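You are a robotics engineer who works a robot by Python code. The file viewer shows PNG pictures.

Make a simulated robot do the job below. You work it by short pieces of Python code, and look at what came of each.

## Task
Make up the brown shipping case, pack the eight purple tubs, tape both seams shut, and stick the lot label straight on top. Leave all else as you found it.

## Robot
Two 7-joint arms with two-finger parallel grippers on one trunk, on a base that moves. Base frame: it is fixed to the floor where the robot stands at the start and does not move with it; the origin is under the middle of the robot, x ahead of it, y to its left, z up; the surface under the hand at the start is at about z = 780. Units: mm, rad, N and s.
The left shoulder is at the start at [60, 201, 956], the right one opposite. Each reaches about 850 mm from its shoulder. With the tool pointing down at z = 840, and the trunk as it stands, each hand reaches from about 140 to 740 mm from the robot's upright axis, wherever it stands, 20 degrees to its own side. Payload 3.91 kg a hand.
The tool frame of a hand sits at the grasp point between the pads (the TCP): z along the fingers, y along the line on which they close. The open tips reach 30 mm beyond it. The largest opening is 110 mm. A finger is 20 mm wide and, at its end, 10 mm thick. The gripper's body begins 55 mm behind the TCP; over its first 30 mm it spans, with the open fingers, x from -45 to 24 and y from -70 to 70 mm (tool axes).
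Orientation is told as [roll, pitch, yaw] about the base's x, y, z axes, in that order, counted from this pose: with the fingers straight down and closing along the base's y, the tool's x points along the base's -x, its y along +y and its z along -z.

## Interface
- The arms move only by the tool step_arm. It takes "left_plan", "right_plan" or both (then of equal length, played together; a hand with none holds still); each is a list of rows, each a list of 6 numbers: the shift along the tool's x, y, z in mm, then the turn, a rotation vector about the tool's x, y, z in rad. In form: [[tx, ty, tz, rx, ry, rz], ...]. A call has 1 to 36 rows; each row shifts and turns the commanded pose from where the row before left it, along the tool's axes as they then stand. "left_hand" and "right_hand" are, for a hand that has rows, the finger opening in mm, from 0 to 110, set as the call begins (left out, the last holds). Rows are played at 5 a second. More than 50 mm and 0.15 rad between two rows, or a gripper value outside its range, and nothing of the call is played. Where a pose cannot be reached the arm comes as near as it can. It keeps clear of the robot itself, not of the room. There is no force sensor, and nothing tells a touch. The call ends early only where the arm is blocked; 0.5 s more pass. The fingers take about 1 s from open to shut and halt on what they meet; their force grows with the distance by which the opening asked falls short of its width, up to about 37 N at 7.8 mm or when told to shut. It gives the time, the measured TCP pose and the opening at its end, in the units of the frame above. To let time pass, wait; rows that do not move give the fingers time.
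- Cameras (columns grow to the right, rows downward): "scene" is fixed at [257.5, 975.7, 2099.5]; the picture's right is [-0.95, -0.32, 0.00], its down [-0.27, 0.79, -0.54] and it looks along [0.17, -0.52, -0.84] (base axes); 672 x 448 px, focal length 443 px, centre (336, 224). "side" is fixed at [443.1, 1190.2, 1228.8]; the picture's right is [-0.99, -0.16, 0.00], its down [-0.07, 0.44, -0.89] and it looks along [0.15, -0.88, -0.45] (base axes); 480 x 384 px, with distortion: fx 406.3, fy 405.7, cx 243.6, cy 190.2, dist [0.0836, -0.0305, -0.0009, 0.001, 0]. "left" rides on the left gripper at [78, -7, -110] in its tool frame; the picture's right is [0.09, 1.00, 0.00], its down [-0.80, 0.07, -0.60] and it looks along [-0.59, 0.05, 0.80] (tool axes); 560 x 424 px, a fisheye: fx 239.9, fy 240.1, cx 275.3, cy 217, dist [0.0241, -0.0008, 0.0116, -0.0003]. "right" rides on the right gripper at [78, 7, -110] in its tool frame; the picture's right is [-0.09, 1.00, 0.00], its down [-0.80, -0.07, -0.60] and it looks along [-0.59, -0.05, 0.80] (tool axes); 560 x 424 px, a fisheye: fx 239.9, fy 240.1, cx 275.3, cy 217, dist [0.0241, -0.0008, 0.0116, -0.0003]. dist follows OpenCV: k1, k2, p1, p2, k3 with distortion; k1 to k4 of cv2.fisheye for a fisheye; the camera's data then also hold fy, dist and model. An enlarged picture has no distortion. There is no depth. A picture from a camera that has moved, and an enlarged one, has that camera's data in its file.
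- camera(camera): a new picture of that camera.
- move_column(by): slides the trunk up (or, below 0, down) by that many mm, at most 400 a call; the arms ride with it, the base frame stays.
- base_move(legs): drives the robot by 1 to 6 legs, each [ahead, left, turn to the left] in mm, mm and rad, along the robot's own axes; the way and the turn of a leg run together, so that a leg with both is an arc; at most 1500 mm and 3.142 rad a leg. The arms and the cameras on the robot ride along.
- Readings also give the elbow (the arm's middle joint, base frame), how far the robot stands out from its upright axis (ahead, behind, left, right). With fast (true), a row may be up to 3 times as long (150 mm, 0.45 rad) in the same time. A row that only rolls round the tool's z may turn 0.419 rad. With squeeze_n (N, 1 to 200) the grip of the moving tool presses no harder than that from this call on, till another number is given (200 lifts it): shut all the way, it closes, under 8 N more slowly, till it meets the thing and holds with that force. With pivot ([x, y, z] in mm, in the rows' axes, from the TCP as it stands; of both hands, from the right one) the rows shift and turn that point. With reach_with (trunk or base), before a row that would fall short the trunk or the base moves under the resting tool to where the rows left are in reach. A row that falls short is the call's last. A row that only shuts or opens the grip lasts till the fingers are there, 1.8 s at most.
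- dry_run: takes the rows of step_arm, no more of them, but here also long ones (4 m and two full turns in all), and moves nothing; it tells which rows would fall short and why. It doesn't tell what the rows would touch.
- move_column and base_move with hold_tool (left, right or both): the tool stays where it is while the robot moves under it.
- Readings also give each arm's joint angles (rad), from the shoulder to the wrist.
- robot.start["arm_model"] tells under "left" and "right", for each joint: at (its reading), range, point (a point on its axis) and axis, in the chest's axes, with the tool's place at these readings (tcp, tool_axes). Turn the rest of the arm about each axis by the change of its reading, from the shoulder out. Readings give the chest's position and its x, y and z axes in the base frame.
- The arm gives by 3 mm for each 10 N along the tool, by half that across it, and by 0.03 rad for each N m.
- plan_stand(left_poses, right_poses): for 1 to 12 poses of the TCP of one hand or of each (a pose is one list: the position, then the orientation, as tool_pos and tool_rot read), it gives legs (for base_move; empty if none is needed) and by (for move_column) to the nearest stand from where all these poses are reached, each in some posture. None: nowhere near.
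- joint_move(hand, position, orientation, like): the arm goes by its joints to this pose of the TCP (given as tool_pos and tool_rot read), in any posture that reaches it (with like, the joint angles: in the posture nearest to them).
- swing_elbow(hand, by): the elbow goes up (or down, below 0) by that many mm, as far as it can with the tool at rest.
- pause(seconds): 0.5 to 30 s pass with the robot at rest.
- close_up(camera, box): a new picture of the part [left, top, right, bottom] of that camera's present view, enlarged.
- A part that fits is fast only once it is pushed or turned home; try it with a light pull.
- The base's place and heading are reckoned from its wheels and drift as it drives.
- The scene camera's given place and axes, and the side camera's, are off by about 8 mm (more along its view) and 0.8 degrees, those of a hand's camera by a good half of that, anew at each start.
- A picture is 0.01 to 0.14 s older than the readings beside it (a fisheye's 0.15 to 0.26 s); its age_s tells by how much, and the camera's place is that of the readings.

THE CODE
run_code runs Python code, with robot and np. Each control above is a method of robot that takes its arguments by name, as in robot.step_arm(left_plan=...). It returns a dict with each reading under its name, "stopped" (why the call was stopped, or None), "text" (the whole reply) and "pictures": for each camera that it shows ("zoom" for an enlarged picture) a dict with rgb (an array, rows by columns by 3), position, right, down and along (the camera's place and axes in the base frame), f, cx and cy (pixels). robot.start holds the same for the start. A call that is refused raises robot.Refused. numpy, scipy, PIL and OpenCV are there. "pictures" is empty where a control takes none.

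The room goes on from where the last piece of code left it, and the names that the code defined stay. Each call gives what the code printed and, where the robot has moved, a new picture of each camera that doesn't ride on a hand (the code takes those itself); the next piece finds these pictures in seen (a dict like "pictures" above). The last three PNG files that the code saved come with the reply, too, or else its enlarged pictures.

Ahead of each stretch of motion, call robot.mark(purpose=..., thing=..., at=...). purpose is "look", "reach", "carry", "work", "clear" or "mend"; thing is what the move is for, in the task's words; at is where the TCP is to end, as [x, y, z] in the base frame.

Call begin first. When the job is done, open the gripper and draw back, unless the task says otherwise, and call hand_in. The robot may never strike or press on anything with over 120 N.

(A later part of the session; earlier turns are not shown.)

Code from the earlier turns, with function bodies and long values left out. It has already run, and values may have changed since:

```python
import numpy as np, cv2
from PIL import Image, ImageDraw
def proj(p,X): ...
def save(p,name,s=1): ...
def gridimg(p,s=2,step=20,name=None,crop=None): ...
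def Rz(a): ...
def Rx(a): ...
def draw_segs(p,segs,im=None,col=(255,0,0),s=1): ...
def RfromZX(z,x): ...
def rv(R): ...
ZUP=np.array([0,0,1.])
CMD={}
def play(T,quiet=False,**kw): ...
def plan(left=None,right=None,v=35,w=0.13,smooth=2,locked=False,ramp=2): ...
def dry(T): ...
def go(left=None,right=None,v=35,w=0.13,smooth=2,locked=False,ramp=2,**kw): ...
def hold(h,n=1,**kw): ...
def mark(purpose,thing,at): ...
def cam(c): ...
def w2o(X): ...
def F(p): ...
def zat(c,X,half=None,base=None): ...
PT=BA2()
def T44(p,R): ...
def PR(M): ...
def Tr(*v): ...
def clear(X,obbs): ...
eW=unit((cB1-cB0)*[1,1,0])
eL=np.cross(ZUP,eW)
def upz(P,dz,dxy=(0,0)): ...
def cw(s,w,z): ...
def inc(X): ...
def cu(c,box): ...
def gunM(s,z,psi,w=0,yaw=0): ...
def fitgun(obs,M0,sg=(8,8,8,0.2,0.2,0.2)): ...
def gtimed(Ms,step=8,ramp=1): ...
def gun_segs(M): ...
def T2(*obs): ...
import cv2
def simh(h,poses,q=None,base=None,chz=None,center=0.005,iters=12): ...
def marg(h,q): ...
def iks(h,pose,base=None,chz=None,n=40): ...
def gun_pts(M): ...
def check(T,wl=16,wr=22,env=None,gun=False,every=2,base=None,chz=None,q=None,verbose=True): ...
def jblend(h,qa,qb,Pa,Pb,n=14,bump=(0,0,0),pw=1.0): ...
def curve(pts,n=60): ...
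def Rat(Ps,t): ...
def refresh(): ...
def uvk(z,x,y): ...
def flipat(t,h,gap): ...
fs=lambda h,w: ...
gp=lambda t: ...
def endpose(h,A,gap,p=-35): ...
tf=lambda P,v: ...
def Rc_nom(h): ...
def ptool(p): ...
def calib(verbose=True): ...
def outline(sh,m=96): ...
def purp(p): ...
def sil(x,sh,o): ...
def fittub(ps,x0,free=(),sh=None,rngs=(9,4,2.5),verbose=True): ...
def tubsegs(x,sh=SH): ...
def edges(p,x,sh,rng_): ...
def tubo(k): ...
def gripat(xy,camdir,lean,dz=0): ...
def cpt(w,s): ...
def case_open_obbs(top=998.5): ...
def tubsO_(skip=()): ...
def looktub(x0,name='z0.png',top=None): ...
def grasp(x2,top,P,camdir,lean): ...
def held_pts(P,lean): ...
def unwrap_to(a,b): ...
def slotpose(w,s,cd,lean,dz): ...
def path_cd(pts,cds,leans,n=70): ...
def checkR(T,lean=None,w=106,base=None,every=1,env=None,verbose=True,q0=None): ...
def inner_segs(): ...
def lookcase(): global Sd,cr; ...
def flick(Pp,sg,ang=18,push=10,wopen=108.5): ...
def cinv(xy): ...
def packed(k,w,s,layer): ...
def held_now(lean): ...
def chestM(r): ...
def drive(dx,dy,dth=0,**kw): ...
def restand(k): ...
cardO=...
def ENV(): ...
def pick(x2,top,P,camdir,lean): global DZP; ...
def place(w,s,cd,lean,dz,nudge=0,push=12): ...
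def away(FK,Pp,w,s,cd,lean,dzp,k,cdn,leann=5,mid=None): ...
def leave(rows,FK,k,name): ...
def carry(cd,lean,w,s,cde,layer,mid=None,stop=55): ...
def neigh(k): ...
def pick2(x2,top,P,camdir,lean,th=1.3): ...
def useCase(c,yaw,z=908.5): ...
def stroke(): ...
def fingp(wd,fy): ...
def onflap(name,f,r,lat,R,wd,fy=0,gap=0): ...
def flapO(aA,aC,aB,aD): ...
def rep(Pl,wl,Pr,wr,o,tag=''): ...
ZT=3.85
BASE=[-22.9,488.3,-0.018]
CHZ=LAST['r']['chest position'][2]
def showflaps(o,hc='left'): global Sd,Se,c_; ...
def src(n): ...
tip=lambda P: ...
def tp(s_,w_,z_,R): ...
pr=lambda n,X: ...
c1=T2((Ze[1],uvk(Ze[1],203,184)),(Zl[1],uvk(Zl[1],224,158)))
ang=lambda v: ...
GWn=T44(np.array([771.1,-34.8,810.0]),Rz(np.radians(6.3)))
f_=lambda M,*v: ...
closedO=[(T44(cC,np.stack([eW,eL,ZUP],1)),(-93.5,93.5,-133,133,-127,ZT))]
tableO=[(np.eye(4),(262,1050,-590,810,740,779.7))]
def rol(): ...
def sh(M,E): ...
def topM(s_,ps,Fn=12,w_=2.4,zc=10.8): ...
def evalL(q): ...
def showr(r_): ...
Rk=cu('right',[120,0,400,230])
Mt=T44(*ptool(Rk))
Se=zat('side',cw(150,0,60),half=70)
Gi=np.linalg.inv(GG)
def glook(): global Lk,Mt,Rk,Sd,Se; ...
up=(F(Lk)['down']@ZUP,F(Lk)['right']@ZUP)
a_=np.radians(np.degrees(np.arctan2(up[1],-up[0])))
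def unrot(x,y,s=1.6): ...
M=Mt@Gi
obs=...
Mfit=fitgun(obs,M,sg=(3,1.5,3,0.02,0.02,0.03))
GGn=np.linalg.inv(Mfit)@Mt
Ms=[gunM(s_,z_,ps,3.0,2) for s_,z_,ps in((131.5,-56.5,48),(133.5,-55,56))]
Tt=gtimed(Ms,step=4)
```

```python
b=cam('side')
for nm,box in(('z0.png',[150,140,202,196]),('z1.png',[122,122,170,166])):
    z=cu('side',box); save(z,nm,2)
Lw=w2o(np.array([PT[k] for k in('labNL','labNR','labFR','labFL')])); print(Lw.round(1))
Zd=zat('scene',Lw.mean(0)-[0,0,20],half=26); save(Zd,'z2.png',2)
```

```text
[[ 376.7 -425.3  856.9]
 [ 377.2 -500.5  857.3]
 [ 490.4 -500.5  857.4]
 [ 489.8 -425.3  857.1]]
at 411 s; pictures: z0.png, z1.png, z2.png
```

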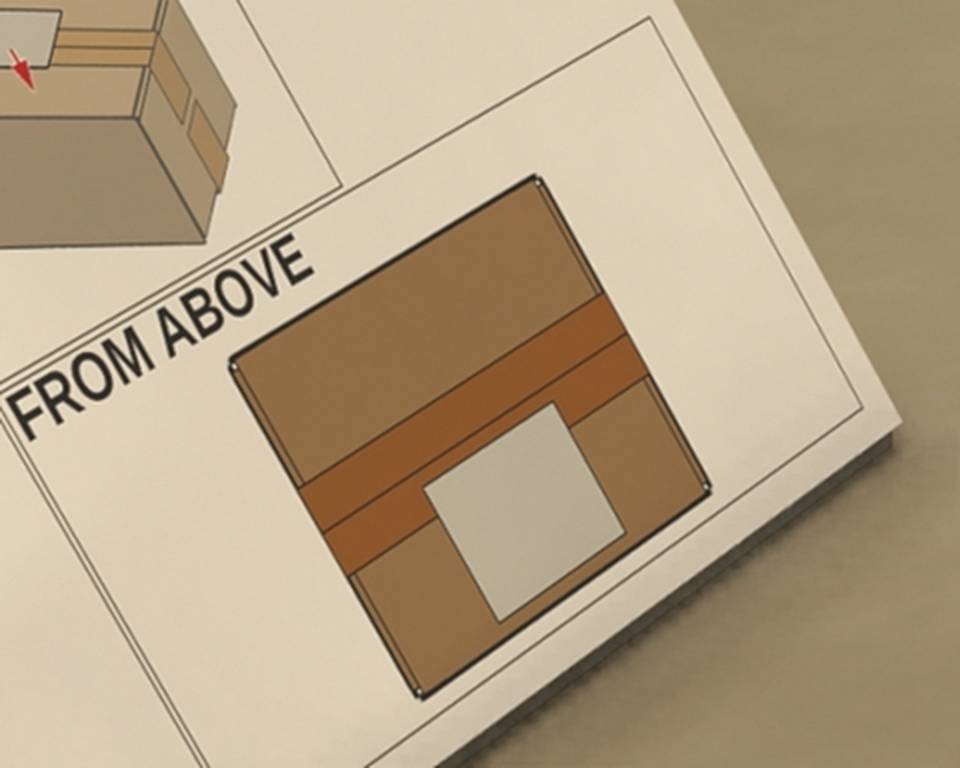

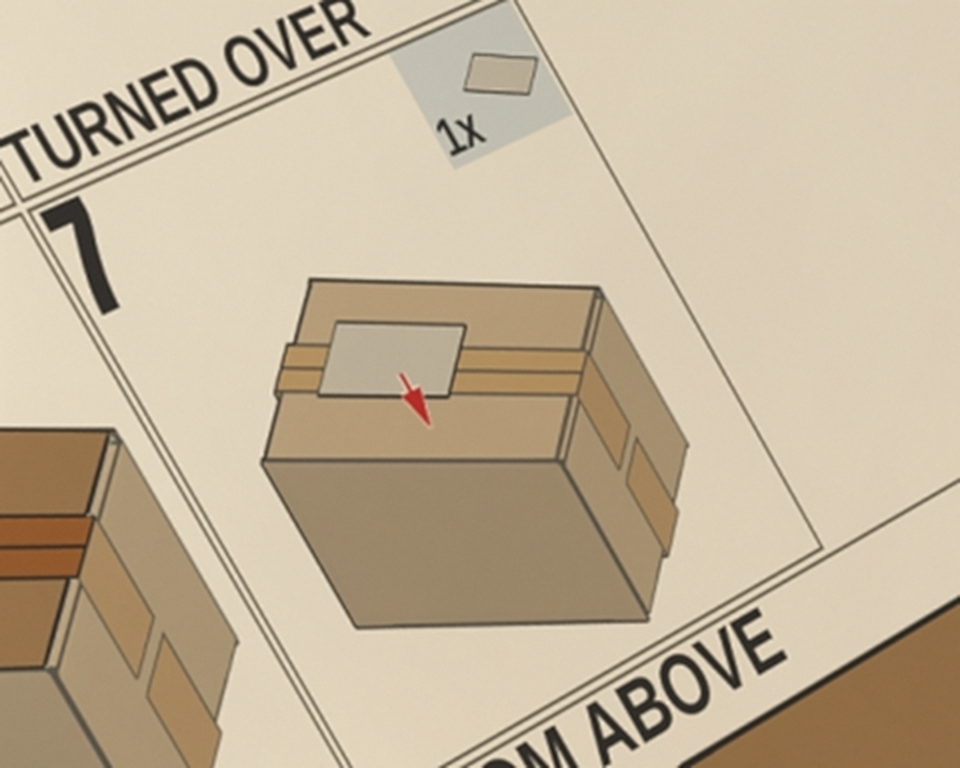

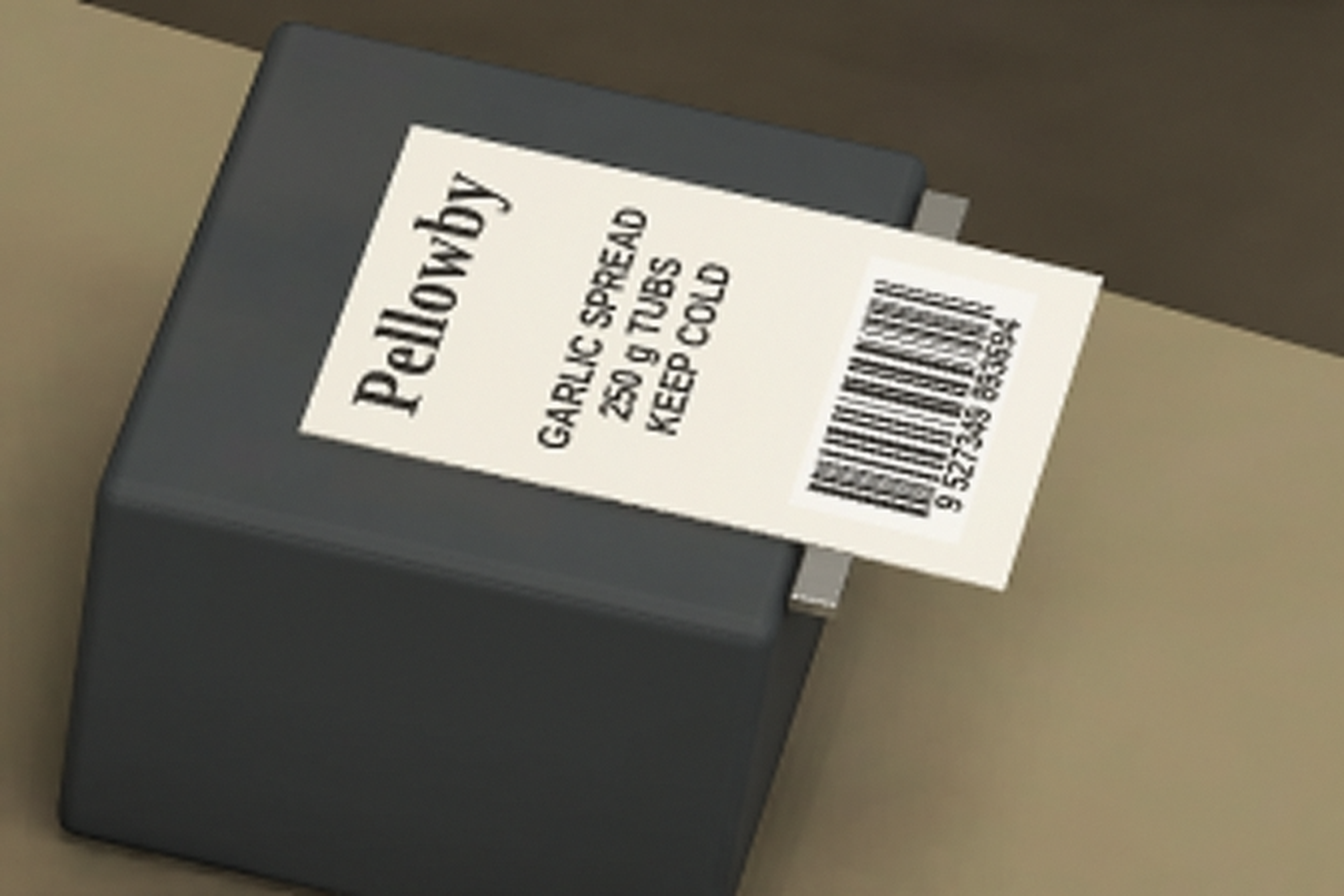

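```python
H=cv2.getPerspectiveTransform(np.float32([(232,362),(538,178),(710,490),(420,697)]),np.float32([(132,92),(-132,92),(-132,-92),(132,-92)]))
print(cv2.perspectiveTransform(np.float32([[(424,488),(554,401),(626,533),(499,623)]]),H).round(1))
GG=GGn.copy(); Gi=np.linalg.inv(GG); rollerT=Gi[:3,3]
Mc=T44(*CMD['right'])@Gi; print((inc(Mc[:3,3])-[0,0,ZT]).round(1))
Pout=PR(Tr(*(26*eL+22*ZUP))@Mc@GG)
Pup=PR(gunM(150,45,62,3,2)@GG)
Phome=PR(Tr(0,0,22)@GWn@GG)
qa=simh('right',[Pout,Pup])[-1][0]; 
for qg in ([0.9,0.91,0.33,1.34,0.59,0.25,1.57],[0.56,0.91,-0.25,1.32,1.33,0.49,1.15],[1.14,1.05,0.81,1.32,-0.78,0.29,2.64]):
    qb=simh('right',[Phome],qg,iters=40)[0][0]; print(qa.round(2),qb.round(2))
    JB=jblend('right',qa,qb,Pup,Phome,n=16)
    print([(inc((T44(*P_)@Gi)[:3,3])-[0,0,ZT]).round().astype(int).tolist() for P_ in JB[::2]])
    T1=plan(right=[Pout]+JB,v=40,w=0.14,smooth=1); O_=check(T1,0,22,env=closedO+tableO+cardO,gun=True,every=4)
```

```text
[[[ 57.6  -9. ]
  [-58.4  -8.6]
  [-57.7 -84.9]
  [ 57.8 -84.9]]]
[137.3   2.7 -53.4]
[-0.66  0.91  0.59  1.3  -1.63  1.49  1.13] [ 0.59  0.84 -0.08  1.27  0.54  0.43  1.85]
[[150, 3, 45], [128, -22, -38], [132, -37, -85], [143, -15, -99], [128, 55, -91], [53, 155, -77], [-102, 245, -70], [-324, 274, -74]]
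0 L env 57 R env 153 arms 133 hands 88 armenv 92 179 gun -14 zmin 849 gunL 147 r [-0.68  1.08  0.52  1.36 -1.73  1.5   1.28]
4 L env 57 R env 183 arms 223 hands 175 armenv 92 224 gun -9 zmin 893 gunL 144 r [-0.57  0.91  0.57  1.3  -1.51  1.44  1.18]
8 L env 57 R env 85 arms 249 hands 191 armenv 92 146 gun -47 zmin 811 gunL 125 r [-0.29  0.93  0.58  1.29 -1.23  1.32  1.33]
12 L env 57 R env 24 arms 279 hands 237 armenv 92 93 gun -65 zmin 785 gunL 140 r [-0.04  0.93  0.58  1.29 -0.99  1.18  1.5 ]
16 L env 57 R env -17 arms 279 hands 288 armenv 92 52 gun -65 zmin 787 gunL 195 r [ 0.19  0.93  0.58  1.29 -0.79  1.03  1.68]
20 L env 57 R env -17 arms 279 hands 371 armenv 92 26 gun -65 zmin 798 gunL 268 r [ 0.41  0.92  0.55  1.29 -0.61  0.85  1.87]
24 L env 57 R env 62 arms 279 hands 453 armenv 92 93 gun -11 zmin 806 gunL 400 r [ 0.6   0.9   0.49  1.28 -0.43  0.66  2.06]
28 L env 57 R env 44 arms 279 hands 548 armenv 92 98 gun 25 zmin 804 gunL 538 r [ 0.76  0.87  0.4   1.28 -0.25  0.47  2.25]
31 L env 57 R env 35 arms 279 hands 589 armenv 92 88 gun 21 zmin 801 gunL 605 r [ 0.82  0.86  0.33  1.27 -0.13  0.39  2.33]
[-0.66  0.91  0.59  1.3  -1.63  1.49  1.13] [ 0.37  0.89 -0.48  1.27  1.04  0.56  1.57]
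[[150, 3, 45], [115, -43, -47], [119, -80, -96], [141, -69, -111], [140, 4, -104], [73, 120, -93], [-83, 228, -86], [-317, 270, -82]]
0 L env 57 R env 153 arms 133 hands 88 armenv 92 179 gun -14 zmin 849 gunL 147 r [-0.68  1.08  0.52  1.36 -1.73  1.5   1.28]
4 L env 57 R env 173 arms 218 hands 171 armenv 92 217 gun -15 zmin 886 gunL 137 r [-0.57  0.92  0.57  1.3  -1.49  1.46  1.16]
8 L env 57 R env 66 arms 234 hands 179 armenv 92 130 gun -58 zmin 798 gunL 109 r [-0.3   0.95  0.57  1.29 -1.18  1.38  1.29]
12 L env 57 R env 6 arms 279 hands 220 armenv 92 74 gun -65 zmin 773 gunL 107 r [-0.05  0.97  0.57  1.29 -0.92  1.27  1.46]
16 L env 57 R env -35 arms 279 hands 270 armenv 92 33 gun -65 zmin 776 gunL 162 r [ 0.18  0.97  0.56  1.29 -0.7   1.12  1.64]
20 L env 57 R env -34 arms 279 hands 354 armenv 92 5 gun -65 zmin 785 gunL 232 r [ 0.39  0.95  0.53  1.29 -0.51  0.93  1.83]
24 L env 57 R env 51 arms 279 hands 438 armenv 92 80 gun -26 zmin 793 gunL 376 r [ 0.58  0.92  0.47  1.28 -0.35  0.71  2.02]
28 L env 57 R env 39 arms 279 hands 543 armenv 92 93 gun 18 zmin 798 gunL 531 r [ 0.75  0.88  0.37  1.28 -0.18  0.49  2.2 ]
31 L env 57 R env 35 arms 279 hands 589 armenv 92 88 gun 21 zmin 801 gunL 605 r [ 0.81  0.86  0.29  1.27 -0.07  0.38  2.28]
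[-0.66  0.91  0.59  1.3  -1.63  1.49  1.13] [ 0.97  0.92  0.6   1.27 -0.6   0.44  2.65]
[[150, 3, 45], [142, 21, -24], [137, 46, -67], [122, 91, -86], [75, 154, -86], [-17, 222, -79], [-161, 272, -73], [-348, 275, -75]]
0 L env 57 R env 153 arms 133 hands 88 armenv 92 180 gun -14 zmin 849 gunL 147 r [-0.68  1.08  0.52  1.36 -1.73  1.5   1.28]
4 L env 57 R env 192 arms 232 hands 179 armenv 92 229 gun -3 zmin 900 gunL 160 r [-0.57  0.9   0.56  1.3  -1.55  1.41  1.23]
8 L env 57 R env 109 arms 278 hands 215 armenv 92 161 gun -38 zmin 829 gunL 189 r [-0.28  0.9   0.56  1.29 -1.36  1.22  1.5 ]
12 L env 57 R env 43 arms 279 hands 266 armenv 92 108 gun -65 zmin 798 gunL 244 r [-0.02  0.9   0.54  1.29 -1.18  1.04  1.74]
16 L env 57 R env 8 arms 279 hands 334 armenv 92 61 gun -49 zmin 790 gunL 290 r [ 0.22  0.89  0.52  1.29 -0.99  0.87  1.96]
20 L env 57 R env 47 arms 279 hands 428 armenv 92 63 gun -18 zmin 790 gunL 377 r [ 0.45  0.89  0.49  1.28 -0.8   0.7   2.16]
24 L env 57 R env 57 arms 279 hands 509 armenv 92 117 gun -1 zmin 797 gunL 494 r [ 0.66  0.88  0.46  1.28 -0.57  0.54  2.32]
28 L env 57 R env 37 arms 279 hands 583 armenv 92 90 gun 22 zmin 801 gunL 595 r [ 0.86  0.88  0.42  1.28 -0.33  0.41  2.44]
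29 L env 57 R env 35 arms 279 hands 589 armenv 92 88 gun 21 zmin 801 gunL 605 r [ 0.87  0.88  0.42  1.27 -0.29  0.4   2.44]
at 411 s; pictures: none, as the robot has not moved
```

```python
LABz=857.2
def Rpinch(alpha,side):
    a=np.radians(alpha); z=np.array([np.sin(a),-np.cos(a),0]); x=side*np.array([np.cos(a),np.sin(a),0]); return RfromZX(z,x)
LM0=T44(np.array([433.5,-462.9,LABz]),Rz(0.0))   # label frame: x along its length, y toward the left
def pinchP(alpha,side,d=15,LM=None,corner=(-56.7,37.6)):
    LM=LM0 if LM is None else LM; R=Rpinch(alpha,side); c_=np.array([corner[0],corner[1],0])
    tip_=c_+R[:,2]*d+R[:,0]*side*(45-alpha)*0.1
    return PR(LM@T44(tip_-30*R[:,2],R))
def labelOnCase(tilt=0,lift=0,s0=0,wf=-8.5,yaw=0):
    M=T44(cw(s0,wf,ZT+lift),Rz(np.radians(yaw))@np.stack([eL,-eW,ZUP],1))
    return M@T44(np.zeros(3),Rx(np.radians(tilt)))@Tr(0,37.6,0)
for alpha in (25,35,45,55):
  for side in (1,-1):
    Pp=pinchP(alpha,side); HL=np.linalg.inv(LM0)@T44(*Pp); Pc=PR(labelOnCase(13)@HL)
    A_=iks('right',Pp,BASE,CHZ,n=25); B_=iks('right',Pc,BASE,CHZ,n=25)
    print(alpha,side,Pp[0].round(),Pc[0].round())
    for o_ in A_[:3]: print('    disp',o_[0].round(2),round(marg('right',o_[0]),2),o_[3][3].round())
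    for o_ in B_[:3]: print('    case',o_[0].round(2),round(marg('right',o_[0]),2),o_[3][3].round(),o_[3][5].round())
```

```text
25 1 [ 372. -411.  857.] [412. 344. 931.]
    disp [ 0.99  1.25 -0.37  0.76  0.13 -0.72  1.65] 0.72 [ 202.   -6. 1063.]
    disp [ 1.33  1.3   0.63  0.76 -0.34 -0.69  1.1 ] 0.72 [ 103.  -44. 1034.]
    disp [ 1.45  1.44  1.15  0.76 -0.58 -0.6   0.8 ] 0.62 [ 66. -43. 983.]
    case [ 0.3   0.77  0.03  2.45  2.48  1.26 -1.87] 0.2 [ 253.  133. 1260.] [234. 252. 973.]
    case [ 1.04  1.05  0.82  2.45 -0.49 -0.87  0.61] 0.2 [ 175.  -12. 1128.] [234. 252. 973.]
    case [ 0.32  0.77  0.05  2.45 -0.66 -1.25  1.26] 0.2 [ 252.  128. 1259.] [234. 252. 973.]
25 -1 [ 372. -411.  857.] [412. 344. 931.]
    disp [ 1.05  1.24 -0.21  0.76  0.05 -0.73 -1.58] 0.72 [ 186.  -15. 1065.]
    disp [ 0.82  1.39 -0.99  0.76  0.43 -0.66 -1.14] 0.67 [ 254.   32. 1031.]
    disp [1.48 1.55 1.46 0.76 2.41 0.52 0.61] 0.45 [ 56. -33. 946.]
    case [0.63 0.82 0.37 2.45 2.51 1.11 1.05] 0.2 [ 228.   67. 1224.] [234. 252. 973.]
    case [ 1.44  1.82  1.34  2.45  0.27 -0.74  2.41] 0.2 [ 70.   8. 868.] [234. 252. 973.]
    case [ 0.39  0.77  0.12  2.45 -0.66 -1.22 -1.93] 0.2 [ 248.  115. 1253.] [234. 252. 973.]
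35 1 [ 369. -412.  857.] [414. 340. 930.]
    disp [ 1.29  1.25  0.3   0.73 -0.56 -0.67  1.6 ] 0.7 [ 116.  -42. 1052.]
    disp [ 1.03  1.27 -0.46  0.73 -0.16 -0.77  1.97] 0.7 [ 192.  -12. 1057.]
    disp [ 1.44  1.34  0.82  0.73 -0.82 -0.55  1.35] 0.7 [  69.  -48. 1017.]
    case [ 0.57  0.75  0.21  2.36  2.16  1.04 -1.78] 0.29 [ 221.   80. 1246.] [254. 218. 968.]
    case [ 1.39  1.39  1.18  2.36 -0.1  -0.36 -0.07] 0.29 [  87.  -43. 1001.] [254. 218. 968.]
    case [ 1.26  1.16  1.01  2.36 -0.63 -0.46  0.61] 0.29 [ 120.  -40. 1082.] [254. 218. 968.]
35 -1 [ 369. -412.  857.] [414. 340. 930.]
    disp [ 1.09  1.24 -0.28  0.73 -0.26 -0.75 -1.26] 0.7 [ 174.  -21. 1061.]
    disp [ 0.91  1.36 -0.91  0.73  0.08 -0.77 -0.93] 0.7 [ 230.   13. 1032.]
    disp [1.49 1.42 1.1  0.73 2.17 0.47 1.21] 0.64 [ 52. -45. 990.]
    case [-1.93 -1.09 -2.2   2.36  2.41  0.52  0.75] 0.29 [ 131.  -34. 1105.] [254. 218. 968.]
    case [ 1.49  1.71  1.36  2.36  0.63 -0.46  2.17] 0.29 [ 55. -12. 898.] [254. 218. 968.]
    case [0.47 0.74 0.09 2.36 2.16 1.1  1.41] 0.29 [ 231.  100. 1256.] [254. 218. 968.]
45 1 [ 366. -415.  857.] [416. 338. 930.]
    disp [ 1.31  1.28  0.24  0.62 -0.93 -0.69  1.99] 0.58 [ 109.  -43. 1040.]
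    disp [ 1.12  1.3  -0.43  0.62 -0.48 -0.82  2.21] 0.58 [ 167.  -24. 1041.]
    disp [ 1.42  1.33  0.63  0.62  1.93  0.59 -1.25] 0.58 [  76.  -48. 1022.]
    case [ 0.88  0.81  0.5   2.25  1.78  0.78 -1.59] 0.4 [ 182.   25. 1210.] [279. 189. 963.]
    case [ 1.42  1.39  1.22  2.25  0.72 -0.05 -0.87] 0.4 [ 75. -45. 999.] [279. 189. 963.]
    case [ 0.38  0.73 -0.08  2.25  1.86  1.15 -1.47] 0.4 [ 239.  118. 1264.] [279. 189. 963.]
45 -1 [ 366. -415.  857.] [416. 338. 930.]
    disp [ 1.1   1.31 -0.52  0.62 -0.42 -0.84 -0.9 ] 0.58 [ 175.  -20. 1039.]
    disp [1.45 1.36 0.8  0.62 1.79 0.54 1.86] 0.58 [  65.  -48. 1010.]
    disp [ 0.99  1.42 -1.06  0.62 -0.05 -0.87 -0.68] 0.58 [ 211.    3. 1009.]
    case [1.37 1.27 1.13 2.25 1.93 0.11 1.12] 0.4 [  90.  -47. 1041.] [279. 189. 963.]
    case [1.04 0.89 0.68 2.25 1.76 0.63 1.5 ] 0.4 [ 160.   -2. 1179.] [279. 189. 963.]
    case [ 1.45  1.46  1.27  2.25 -1.93  0.12 -1.4 ] 0.4 [ 68. -41. 976.] [279. 189. 962.]
55 1 [ 364. -418.  857.] [419. 335. 929.]
    disp [ 1.36  1.39  0.43  0.35  1.62  0.73 -0.75] 0.32 [  94.  -42. 1000.]
    disp [ 1.15  1.64 -2.1   0.35 -2.47  0.88 -0.31] 0.32 [166.   2. 930.]
    disp [ 1.43  1.45  0.92  0.35  1.11  0.65 -0.72] 0.32 [ 73. -41. 981.]
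    case [ 1.28  1.14  1.02  2.12  0.84  0.35 -0.87] 0.53 [ 114.  -41. 1087.] [309. 164. 956.]
    case [ 0.85  0.82  0.45  2.12  1.42  0.83 -1.26] 0.53 [ 189.   29. 1210.] [309. 164. 956.]
    case [ 0.41  0.76 -0.08  2.12  1.6   1.18 -1.29] 0.53 [ 241.  111. 1256.] [309. 164. 956.]
55 -1 [ 364. -418.  857.] [419. 335. 929.]
    disp [1.37 1.4  0.46 0.36 1.58 0.73 2.39] 0.32 [ 92. -42. 999.]
    disp [ 1.27  1.38 -0.14  0.36 -1.01 -0.83 -0.71] 0.32 [ 124.  -36. 1007.]
    disp [ 1.14  1.62 -2.    0.36 -2.55  0.89  2.82] 0.18 [168.   1. 935.]
    case [1.06 0.92 0.7  2.12 1.28 0.64 1.94] 0.53 [ 159.   -6. 1169.] [309. 164. 956.]
    case [ 0.75  0.78  0.32  2.12 -1.67 -0.92 -1.28] 0.53 [ 203.   48. 1225.] [309. 164. 956.]
    case [ 1.47  1.64  1.41  2.12 -1.03  0.43 -2.35] 0.42 [ 61. -22. 918.] [309. 164. 956.]
at 411 s; pictures: none, as the robot has not moved
```

```python
qb=simh('right',[Phome],[1.0,0.95,0.6,1.3,-0.5,0.35,2.5],iters=40)[0][0]
JB=jblend('right',qa,qb,Pup,Phome,n=16); print(Pup[0].round(),Phome[0].round(),qb.round(2))
CP=curve([Pup[0],[490,480,1130],[510,300,1070],[540,110,975],[556,5,900],Phome[0]],n=22)
WPc=[(X,Rat(JB,min(1,(i/(len(CP)-1))*1.08))) for i,X in enumerate(CP)]
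T1=plan(right=[Pout]+WPc,v=42,w=0.135,smooth=1); print(len(T1['right']))
O_=check(T1,0,22,env=closedO+tableO+cardO,gun=True,every=2); dry(T1);
```

```text
[ 487.  623. 1156.] [561. -23. 846.] [ 0.9   0.88  0.46  1.27 -0.36  0.4   2.49]
33
0 L env 57 R env 153 arms 133 hands 88 armenv 92 180 gun -14 zmin 849 gunL 146 r [-0.68  1.08  0.52  1.36 -1.73  1.5   1.28]
2 L env 57 R env 205 arms 191 hands 145 armenv 92 233 gun 10 zmin 907 gunL 152 r [-0.69  0.98  0.54  1.3  -1.66  1.49  1.18]
4 L env 57 R env 213 arms 240 hands 194 armenv 92 251 gun 16 zmin 926 gunL 145 r [-0.59  0.82  0.59  1.37 -1.51  1.46  1.22]
6 L env 57 R env 197 arms 265 hands 216 armenv 92 243 gun 1 zmin 911 gunL 129 r [-0.44  0.71  0.61  1.45 -1.35  1.4   1.34]
8 L env 57 R env 186 arms 279 hands 242 armenv 92 238 gun -6 zmin 905 gunL 125 r [-0.3   0.62  0.62  1.51 -1.21  1.33  1.44]
10 L env 57 R env 169 arms 279 hands 270 armenv 92 229 gun -10 zmin 901 gunL 135 r [-0.15  0.54  0.61  1.56 -1.07  1.24  1.52]
12 L env 57 R env 151 arms 279 hands 304 armenv 92 216 gun -11 zmin 900 gunL 158 r [-0.01  0.48  0.59  1.58 -0.94  1.14  1.58]
14 L env 57 R env 132 arms 279 hands 337 armenv 92 200 gun -10 zmin 901 gunL 189 r [ 0.13  0.45  0.56  1.59 -0.82  1.06  1.64]
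16 L env 57 R env 114 arms 279 hands 363 armenv 92 182 gun -9 zmin 901 gunL 235 r [ 0.25  0.44  0.53  1.59 -0.7   0.97  1.69]
18 L env 57 R env 100 arms 279 hands 393 armenv 92 168 gun -8 zmin 902 gunL 273 r [ 0.36  0.44  0.49  1.57 -0.58  0.9   1.75]
20 L env 57 R env 101 arms 279 hands 429 armenv 92 163 gun -11 zmin 900 gunL 310 r [ 0.46  0.46  0.45  1.55 -0.47  0.83  1.81]
22 L env 57 R env 117 arms 279 hands 461 armenv 92 167 gun -15 zmin 895 gunL 359 r [ 0.54  0.5   0.41  1.52 -0.37  0.75  1.89]
24 L env 57 R env 144 arms 279 hands 488 armenv 92 179 gun 8 zmin 890 gunL 418 r [ 0.6   0.54  0.36  1.48 -0.27  0.68  1.97]
26 L env 57 R env 138 arms 279 hands 519 armenv 92 197 gun 36 zmin 883 gunL 485 r [ 0.66  0.59  0.32  1.44 -0.18  0.6   2.07]
28 L env 57 R env 113 arms 279 hands 552 armenv 92 169 gun 88 zmin 871 gunL 536 r [ 0.69  0.65  0.26  1.4  -0.08  0.51  2.18]
30 L env 57 R env 72 arms 279 hands 576 armenv 92 124 gun 57 zmin 837 gunL 586 r [0.73 0.75 0.22 1.34 0.02 0.41 2.26]
32 L env 57 R env 35 arms 279 hands 589 armenv 92 88 gun 21 zmin 801 gunL 605 r [0.77 0.85 0.22 1.27 0.05 0.38 2.2 ]
33 rows; every row is in reach
at 411 s; pictures: scene, side
```

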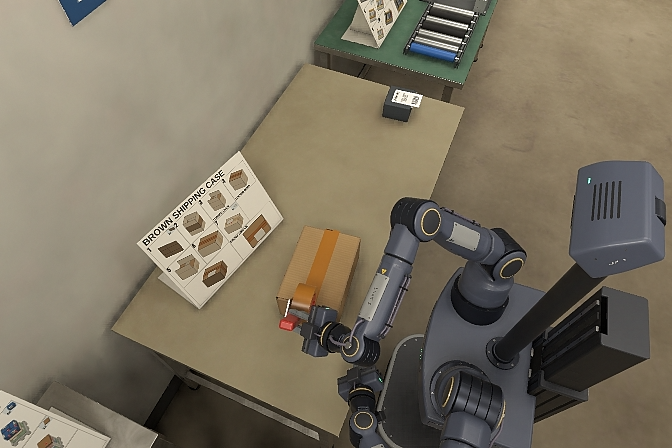

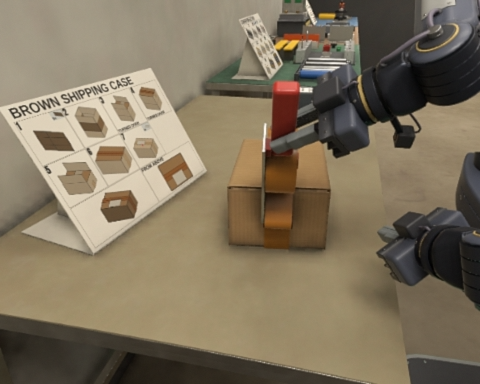

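```python
Pout=PR(Tr(*(30*eL+38*ZUP))@Mc@GG); Pmid=PR(Tr(*(16*eL+10*ZUP))@Mc@GG)
mark('carry','tape gun',PR(GWn@GG)[0])
go(right=[Pmid,Pout],v=18,smooth=1); glook()
draw_segs(F(Lk),[],s=1.6).rotate(np.degrees(a_),Image.BICUBIC).point(lambda v:255*(v/255)**0.6).save('z0.png')
```

```text
left pos [316.2 630.  884.6] err [2.2 0.  0.6] rot err [-0.    0.01  0.  ] w 0.1 q [ 1.5   1.12  1.09  2.32 -0.36  0.35 -1.09] elbow [  66. 1024. 1090.]
right pos [ 482.3  660.9 1088.6] err [-2.4  1.6  0.8] rot err [-0.   -0.01 -0.  ] w 22.0 q [-0.74  1.09  0.54  1.25 -1.71  1.55  1.2 ] elbow [ 254.  418. 1271.]
t 411.9 base [-24.5, 489.5, -0.017] chest [-23.7, 490.8, 1056.5]
settled roller [166.8   3.1 -16.5] blade [151.8   3.2   7.3] axis [-0.03 -1.   -0.01]
at 412 s; pictures: scene, side, z1.png, z2.png, z0.png
```

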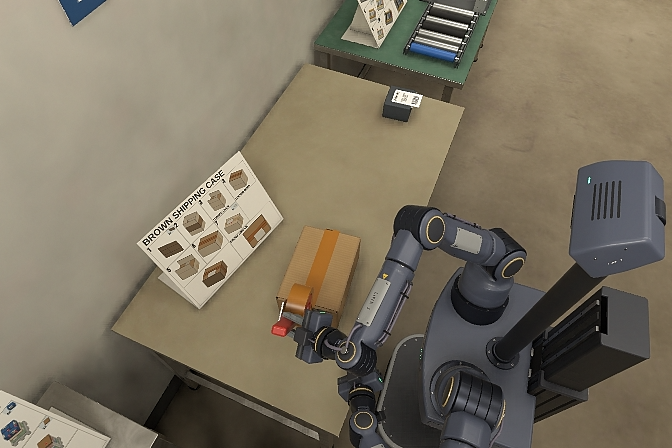

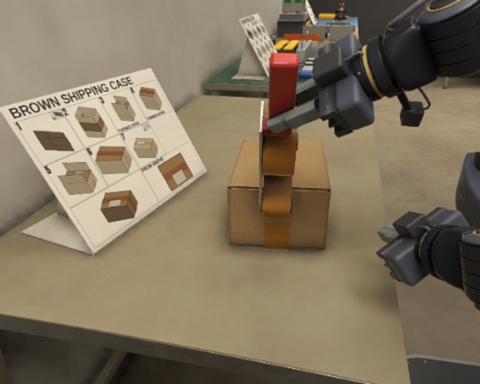

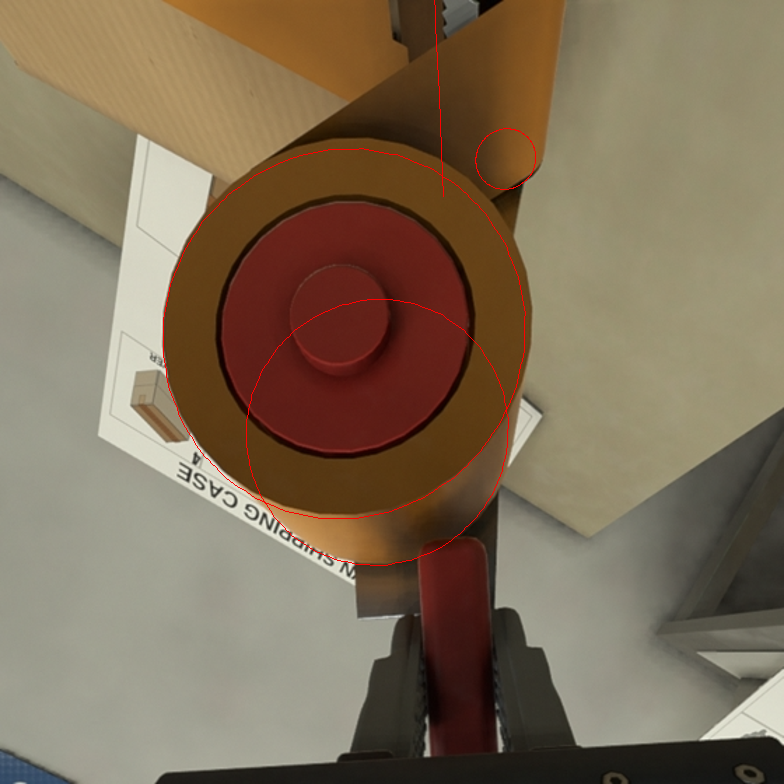

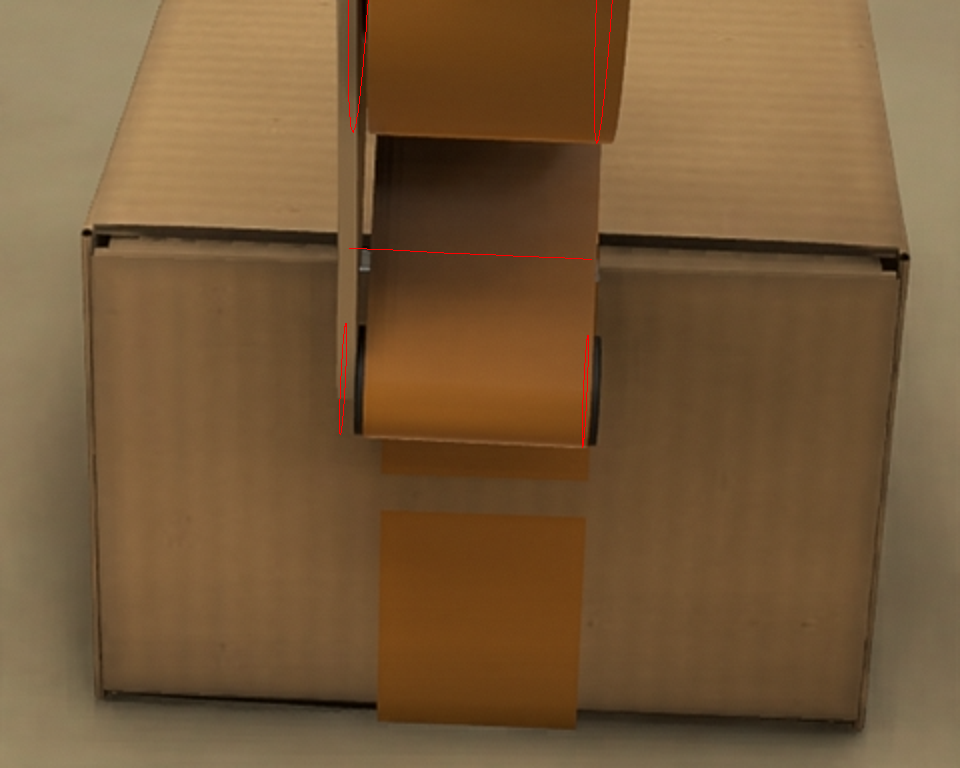

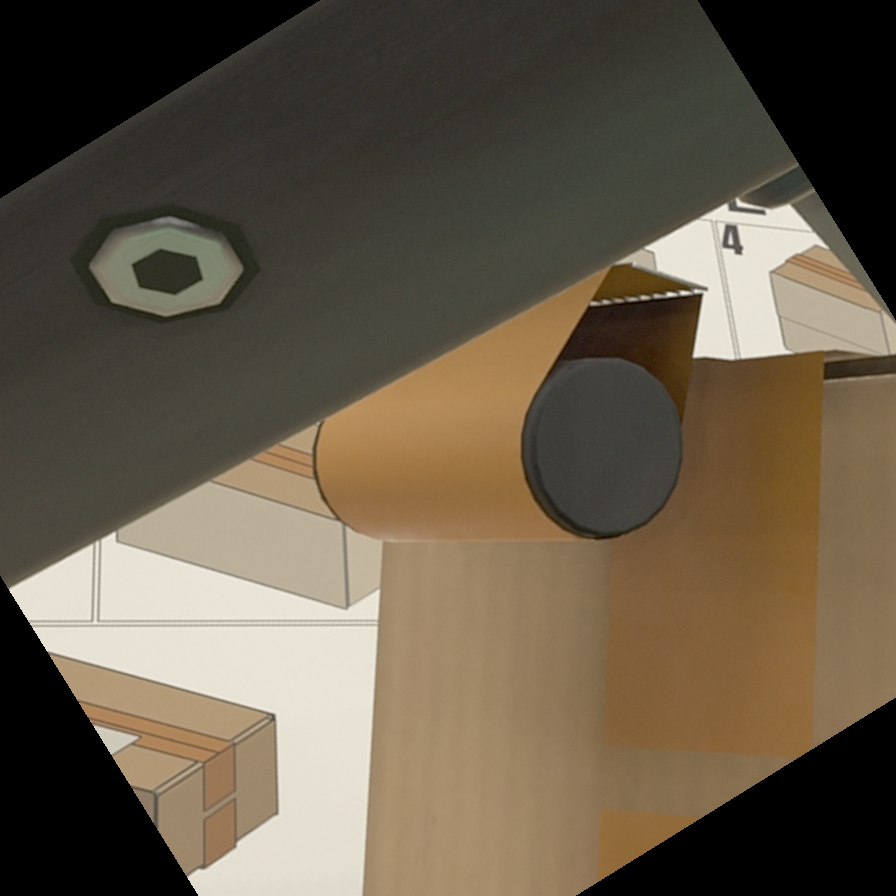

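```python
up=(F(Lk)['down']@ZUP,F(Lk)['right']@ZUP); a2=np.arctan2(up[1],-up[0]); print(a_,a2)
M=Mt@Gi
obs=[(F(Lk),unrot(609,448),(0,0,26)),(F(Lk),unrot(707,290),(-11.3,25.7,25.6)),(F(Se),(597/2,391/2),(0,0,26)),(F(Se),(358/2,380/2),(0,0,-26)),(F(Rk),(339/1.4,314/1.4),(-104.5,61,29))]
Mfit=fitgun(obs,M,sg=(3,1.5,3,0.02,0.03,0.02)); GG=np.linalg.inv(Mfit)@Mt; Gi=np.linalg.inv(GG); print(GG.round(3))
Pup=PR(gunM(150,60,62,3,2)@GG); Phome=PR(Tr(0,0,20)@GWn@GG)
qa=simh('right',[Pup])[-1][0]; qb=simh('right',[Phome],[1.0,0.95,0.6,1.3,-0.5,0.35,2.5],iters=40)[0][0]
JB=jblend('right',qa,qb,Pup,Phome,n=16)
CP=curve([Pup[0],[488,480,1180],[505,300,1125],[535,110,1020],[556,0,915],Phome[0]],n=22)
WPc=[(X,Rat(JB,min(1,(i/(len(CP)-1))*1.08))) for i,X in enumerate(CP)]
T1=plan(right=WPc,v=42,w=0.135,smooth=1); print(len(T1['right']))
O_=check(T1,0,22,env=closedO+tableO+cardO,gun=True,every=3)
```

```text
-2.586642573852703 -2.5866375884328985
gun fit [ 0.6 -0.6  0.2] [ 0.5 -0.7 -0. ] [0.7 1.  1.  1.  0.6]
[[   0.82   -0.01    0.57 -208.37]
 [   0.     -1.     -0.02   35.51]
 [   0.57    0.02   -0.82   13.46]
 [   0.      0.      0.      1.  ]]
32
0 L env 57 R env 196 arms 164 hands 121 armenv 92 223 gun 14 zmin 889 gunL 144 r [-0.72  1.06  0.53  1.26 -1.69  1.52  1.18]
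3 L env 57 R env 240 arms 257 hands 212 armenv 92 275 gun 42 zmin 952 gunL 160 r [-0.61  0.81  0.59  1.32 -1.53  1.47  1.14]
6 L env 57 R env 238 arms 279 hands 265 armenv 92 285 gun 41 zmin 952 gunL 150 r [-0.4   0.62  0.63  1.41 -1.26  1.42  1.27]
9 L env 57 R env 225 arms 279 hands 314 armenv 92 283 gun 43 zmin 954 gunL 165 r [-0.17  0.48  0.63  1.47 -1.02  1.32  1.39]
12 L env 57 R env 192 arms 279 hands 361 armenv 92 258 gun 39 zmin 949 gunL 199 r [ 0.05  0.39  0.58  1.51 -0.82  1.19  1.49]
15 L env 57 R env 161 arms 279 hands 404 armenv 92 229 gun 37 zmin 947 gunL 259 r [ 0.24  0.37  0.51  1.51 -0.62  1.07  1.57]
18 L env 57 R env 145 arms 279 hands 447 armenv 92 210 gun 32 zmin 943 gunL 317 r [ 0.4   0.39  0.44  1.49 -0.45  0.96  1.67]
21 L env 57 R env 154 arms 279 hands 492 armenv 92 207 gun 19 zmin 930 gunL 383 r [ 0.53  0.45  0.37  1.45 -0.3   0.85  1.8 ]
24 L env 57 R env 174 arms 279 hands 529 armenv 92 219 gun 47 zmin 912 gunL 473 r [ 0.62  0.54  0.29  1.4  -0.16  0.72  1.95]
27 L env 57 R env 125 arms 279 hands 569 armenv 92 182 gun 99 zmin 884 gunL 553 r [ 0.67  0.64  0.21  1.35 -0.03  0.57  2.13]
30 L env 57 R env 46 arms 279 hands 585 armenv 92 99 gun 33 zmin 812 gunL 602 r [0.72 0.82 0.17 1.29 0.08 0.39 2.2 ]
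31 L env 57 R env 33 arms 279 hands 588 armenv 92 86 gun 19 zmin 799 gunL 605 r [0.73 0.85 0.17 1.28 0.1  0.38 2.17]
at 412 s; pictures: none, as the robot has not moved
```

```python
CP=curve([Pup[0],[488,480,1180],[505,300,1132],[535,100,1032],[556,-3,920],Phome[0]],n=22)
WPc=[(X,Rat(JB,min(1,(i/(len(CP)-1))*1.08))) for i,X in enumerate(CP)]
T1=plan(right=WPc,v=42,w=0.135,smooth=1); print([round(clear(gun_pts(T44(*P_)@Gi),closedO)) for P_ in T1['right']])
play(T1)
c=cam('right'); Mt=T44(*ptool(c)); M=Mt@Gi; draw_segs(F(c),gun_segs(M),s=1.6).save('z0.png')
Sd=zat('scene',f_(M,-100,30,0),half=40); draw_segs(F(Sd),gun_segs(M),s=1.6).save('z1.png')
Se=zat('side',f_(M,-80,30,0),half=40); draw_segs(F(Se),gun_segs(M),s=2).save('z2.png')
print(M[:3,3].round(1),np.degrees(rv(M[:3,:3]@GWn[:3,:3].T)).round(1))
```

```text
[14, 17, 39, 42, 40, 40, 41, 44, 45, 44, 43, 42, 42, 43, 43, 43, 43, 43, 42, 38, 34, 32, 37, 51, 71, 96, 126, 157, 182, 204, 211, 213]
left pos [316.3 627.8 885.7] err [ 2.3 -2.2  1.7] rot err [0.   0.01 0.  ] w 0.1 q [ 1.51  1.12  1.1   2.33 -0.36  0.35 -1.09] elbow [  64. 1026. 1089.]
right pos [556.  -21.7 843.8] err [-4.1  0.7  0.3] rot err [-0.   -0.01 -0.  ] w 22.0 q [ 0.84  0.84  0.35  1.32 -0.21  0.36  2.39] elbow [ 196.   28. 1203.]
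t 419.8 base [-24.5, 489.5, -0.017] chest [-23.2, 487.8, 1055.0]
[766.6 -34.5 829.2] [-0.1 -0.3 -0.1]
at 420 s; pictures: scene, side, z0.png, z1.png, z2.png
```

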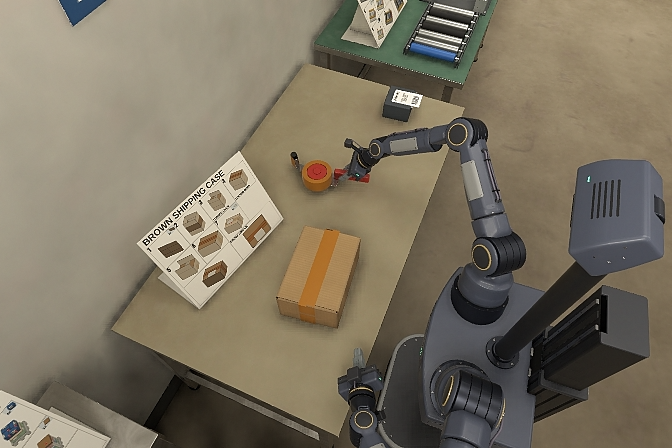

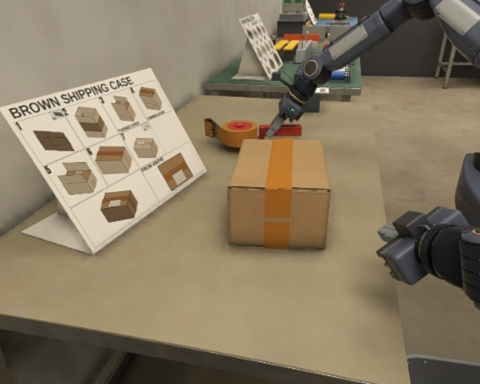

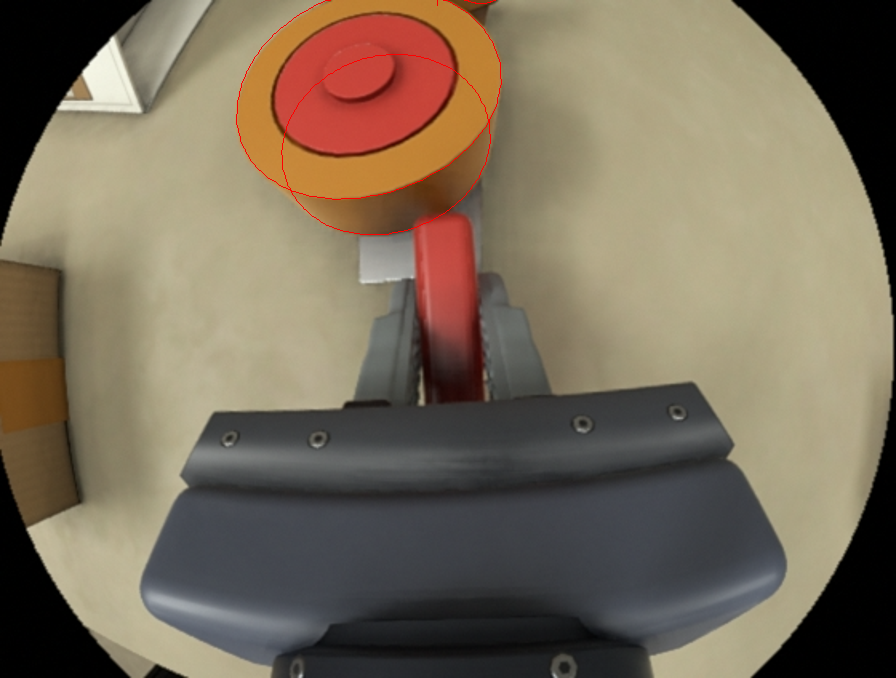

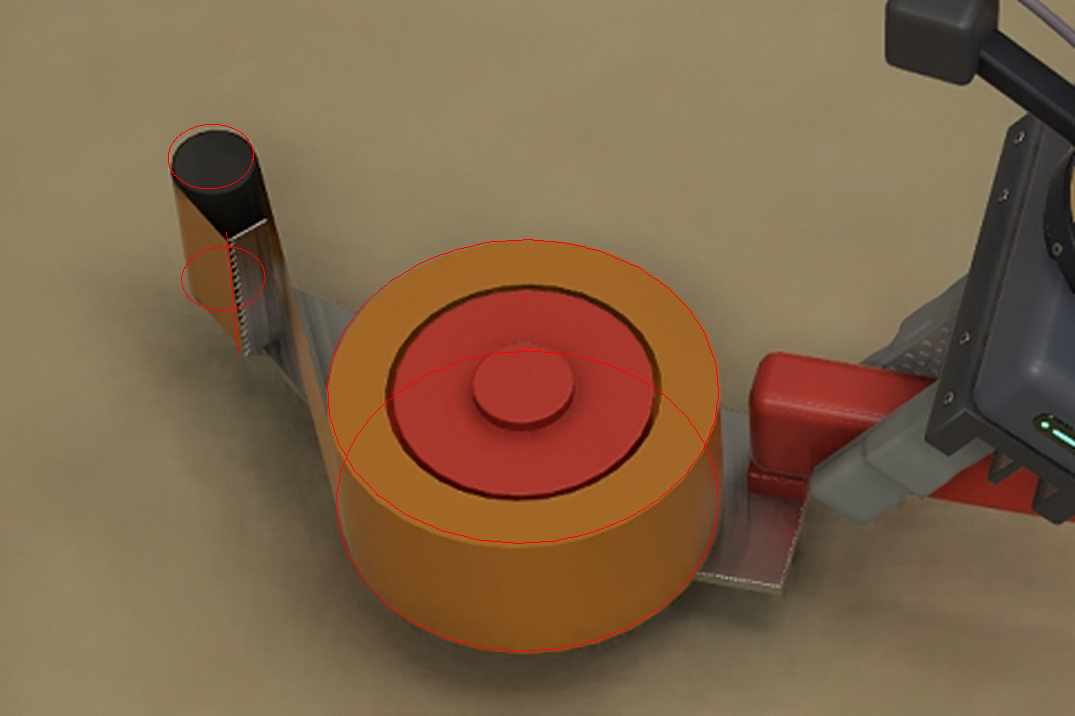

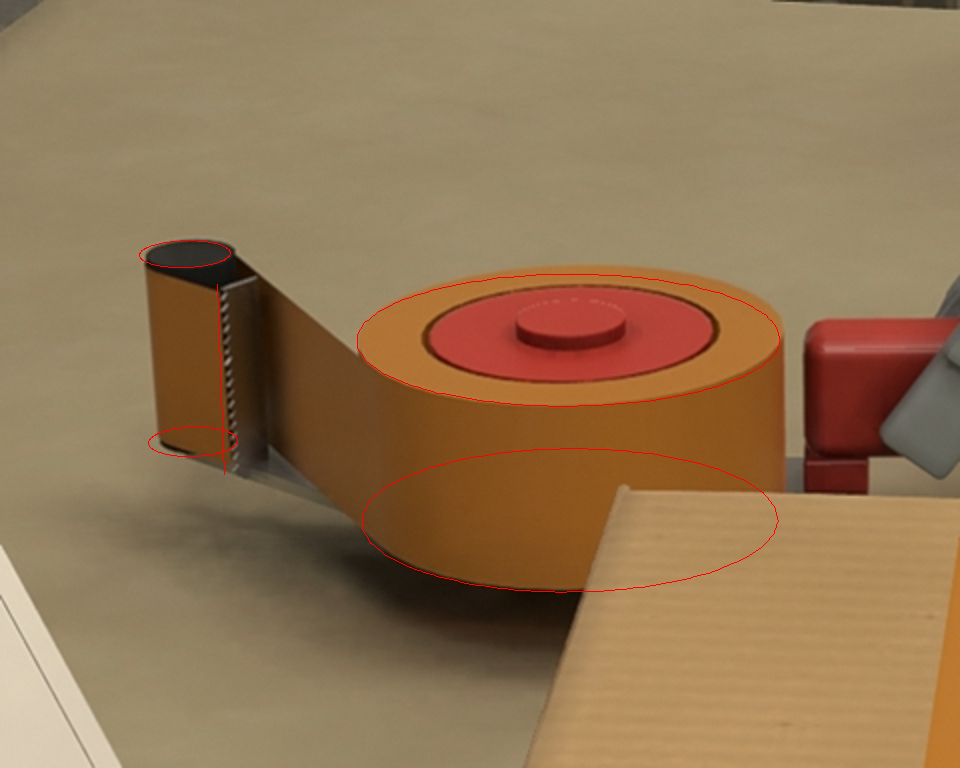

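```python
Pd=upz(CMD['right'],-19.5,(5,-1))
go(right=[Pd],v=9)
mark('clear','tape gun',Pd[0]-Pd[1][:,2]*70)
hold('right',1,right_hand=50)
Sd=zat('scene',f_(GWn,-100,30,0),half=40); draw_segs(F(Sd),gun_segs(GWn),s=1.6).save('z1.png')
Zd=zat('scene',Lw.mean(0),half=22); gridimg(Zd,2,20,'z0.png'); Ze=zat('side',Lw.mean(0)-[0,0,15],half=30); gridimg(Ze,2,20,'z2.png')
```

```text
left pos [316.3 627.8 885.7] err [ 2.3 -2.2  1.7] rot err [0.   0.01 0.  ] w 0.1 q [ 1.51  1.12  1.1   2.33 -0.36  0.35 -1.09] elbow [  64. 1026. 1089.]
right pos [561.7 -21.4 825.8] err [-3.4  2.   1.8] rot err [-0.   -0.01 -0.  ] w 22.0 q [ 0.83  0.89  0.34  1.28 -0.21  0.35  2.38] elbow [ 204.   27. 1188.]
t 420.8 base [-24.5, 489.5, -0.017] chest [-23.1, 487.7, 1055.0]
left pos [316.2 628.  885.7] err [ 2.2 -2.   1.7] rot err [0.   0.01 0.  ] w 0.1 q [ 1.5   1.12  1.1   2.32 -0.36  0.35 -1.09] elbow [  64. 1024. 1089.]
right pos [561.6 -21.7 826.2] err [-3.5  1.7  2.2] rot err [-0.   -0.01 -0.  ] w 50.0 q [ 0.83  0.9   0.34  1.28 -0.2   0.35  2.38] elbow [ 204.   29. 1186.]
t 422.4 base [-24.5, 489.5, -0.017] chest [-23.5, 488.0, 1055.0]
at 422 s; pictures: scene, side, z1.png, z0.png, z2.png
```

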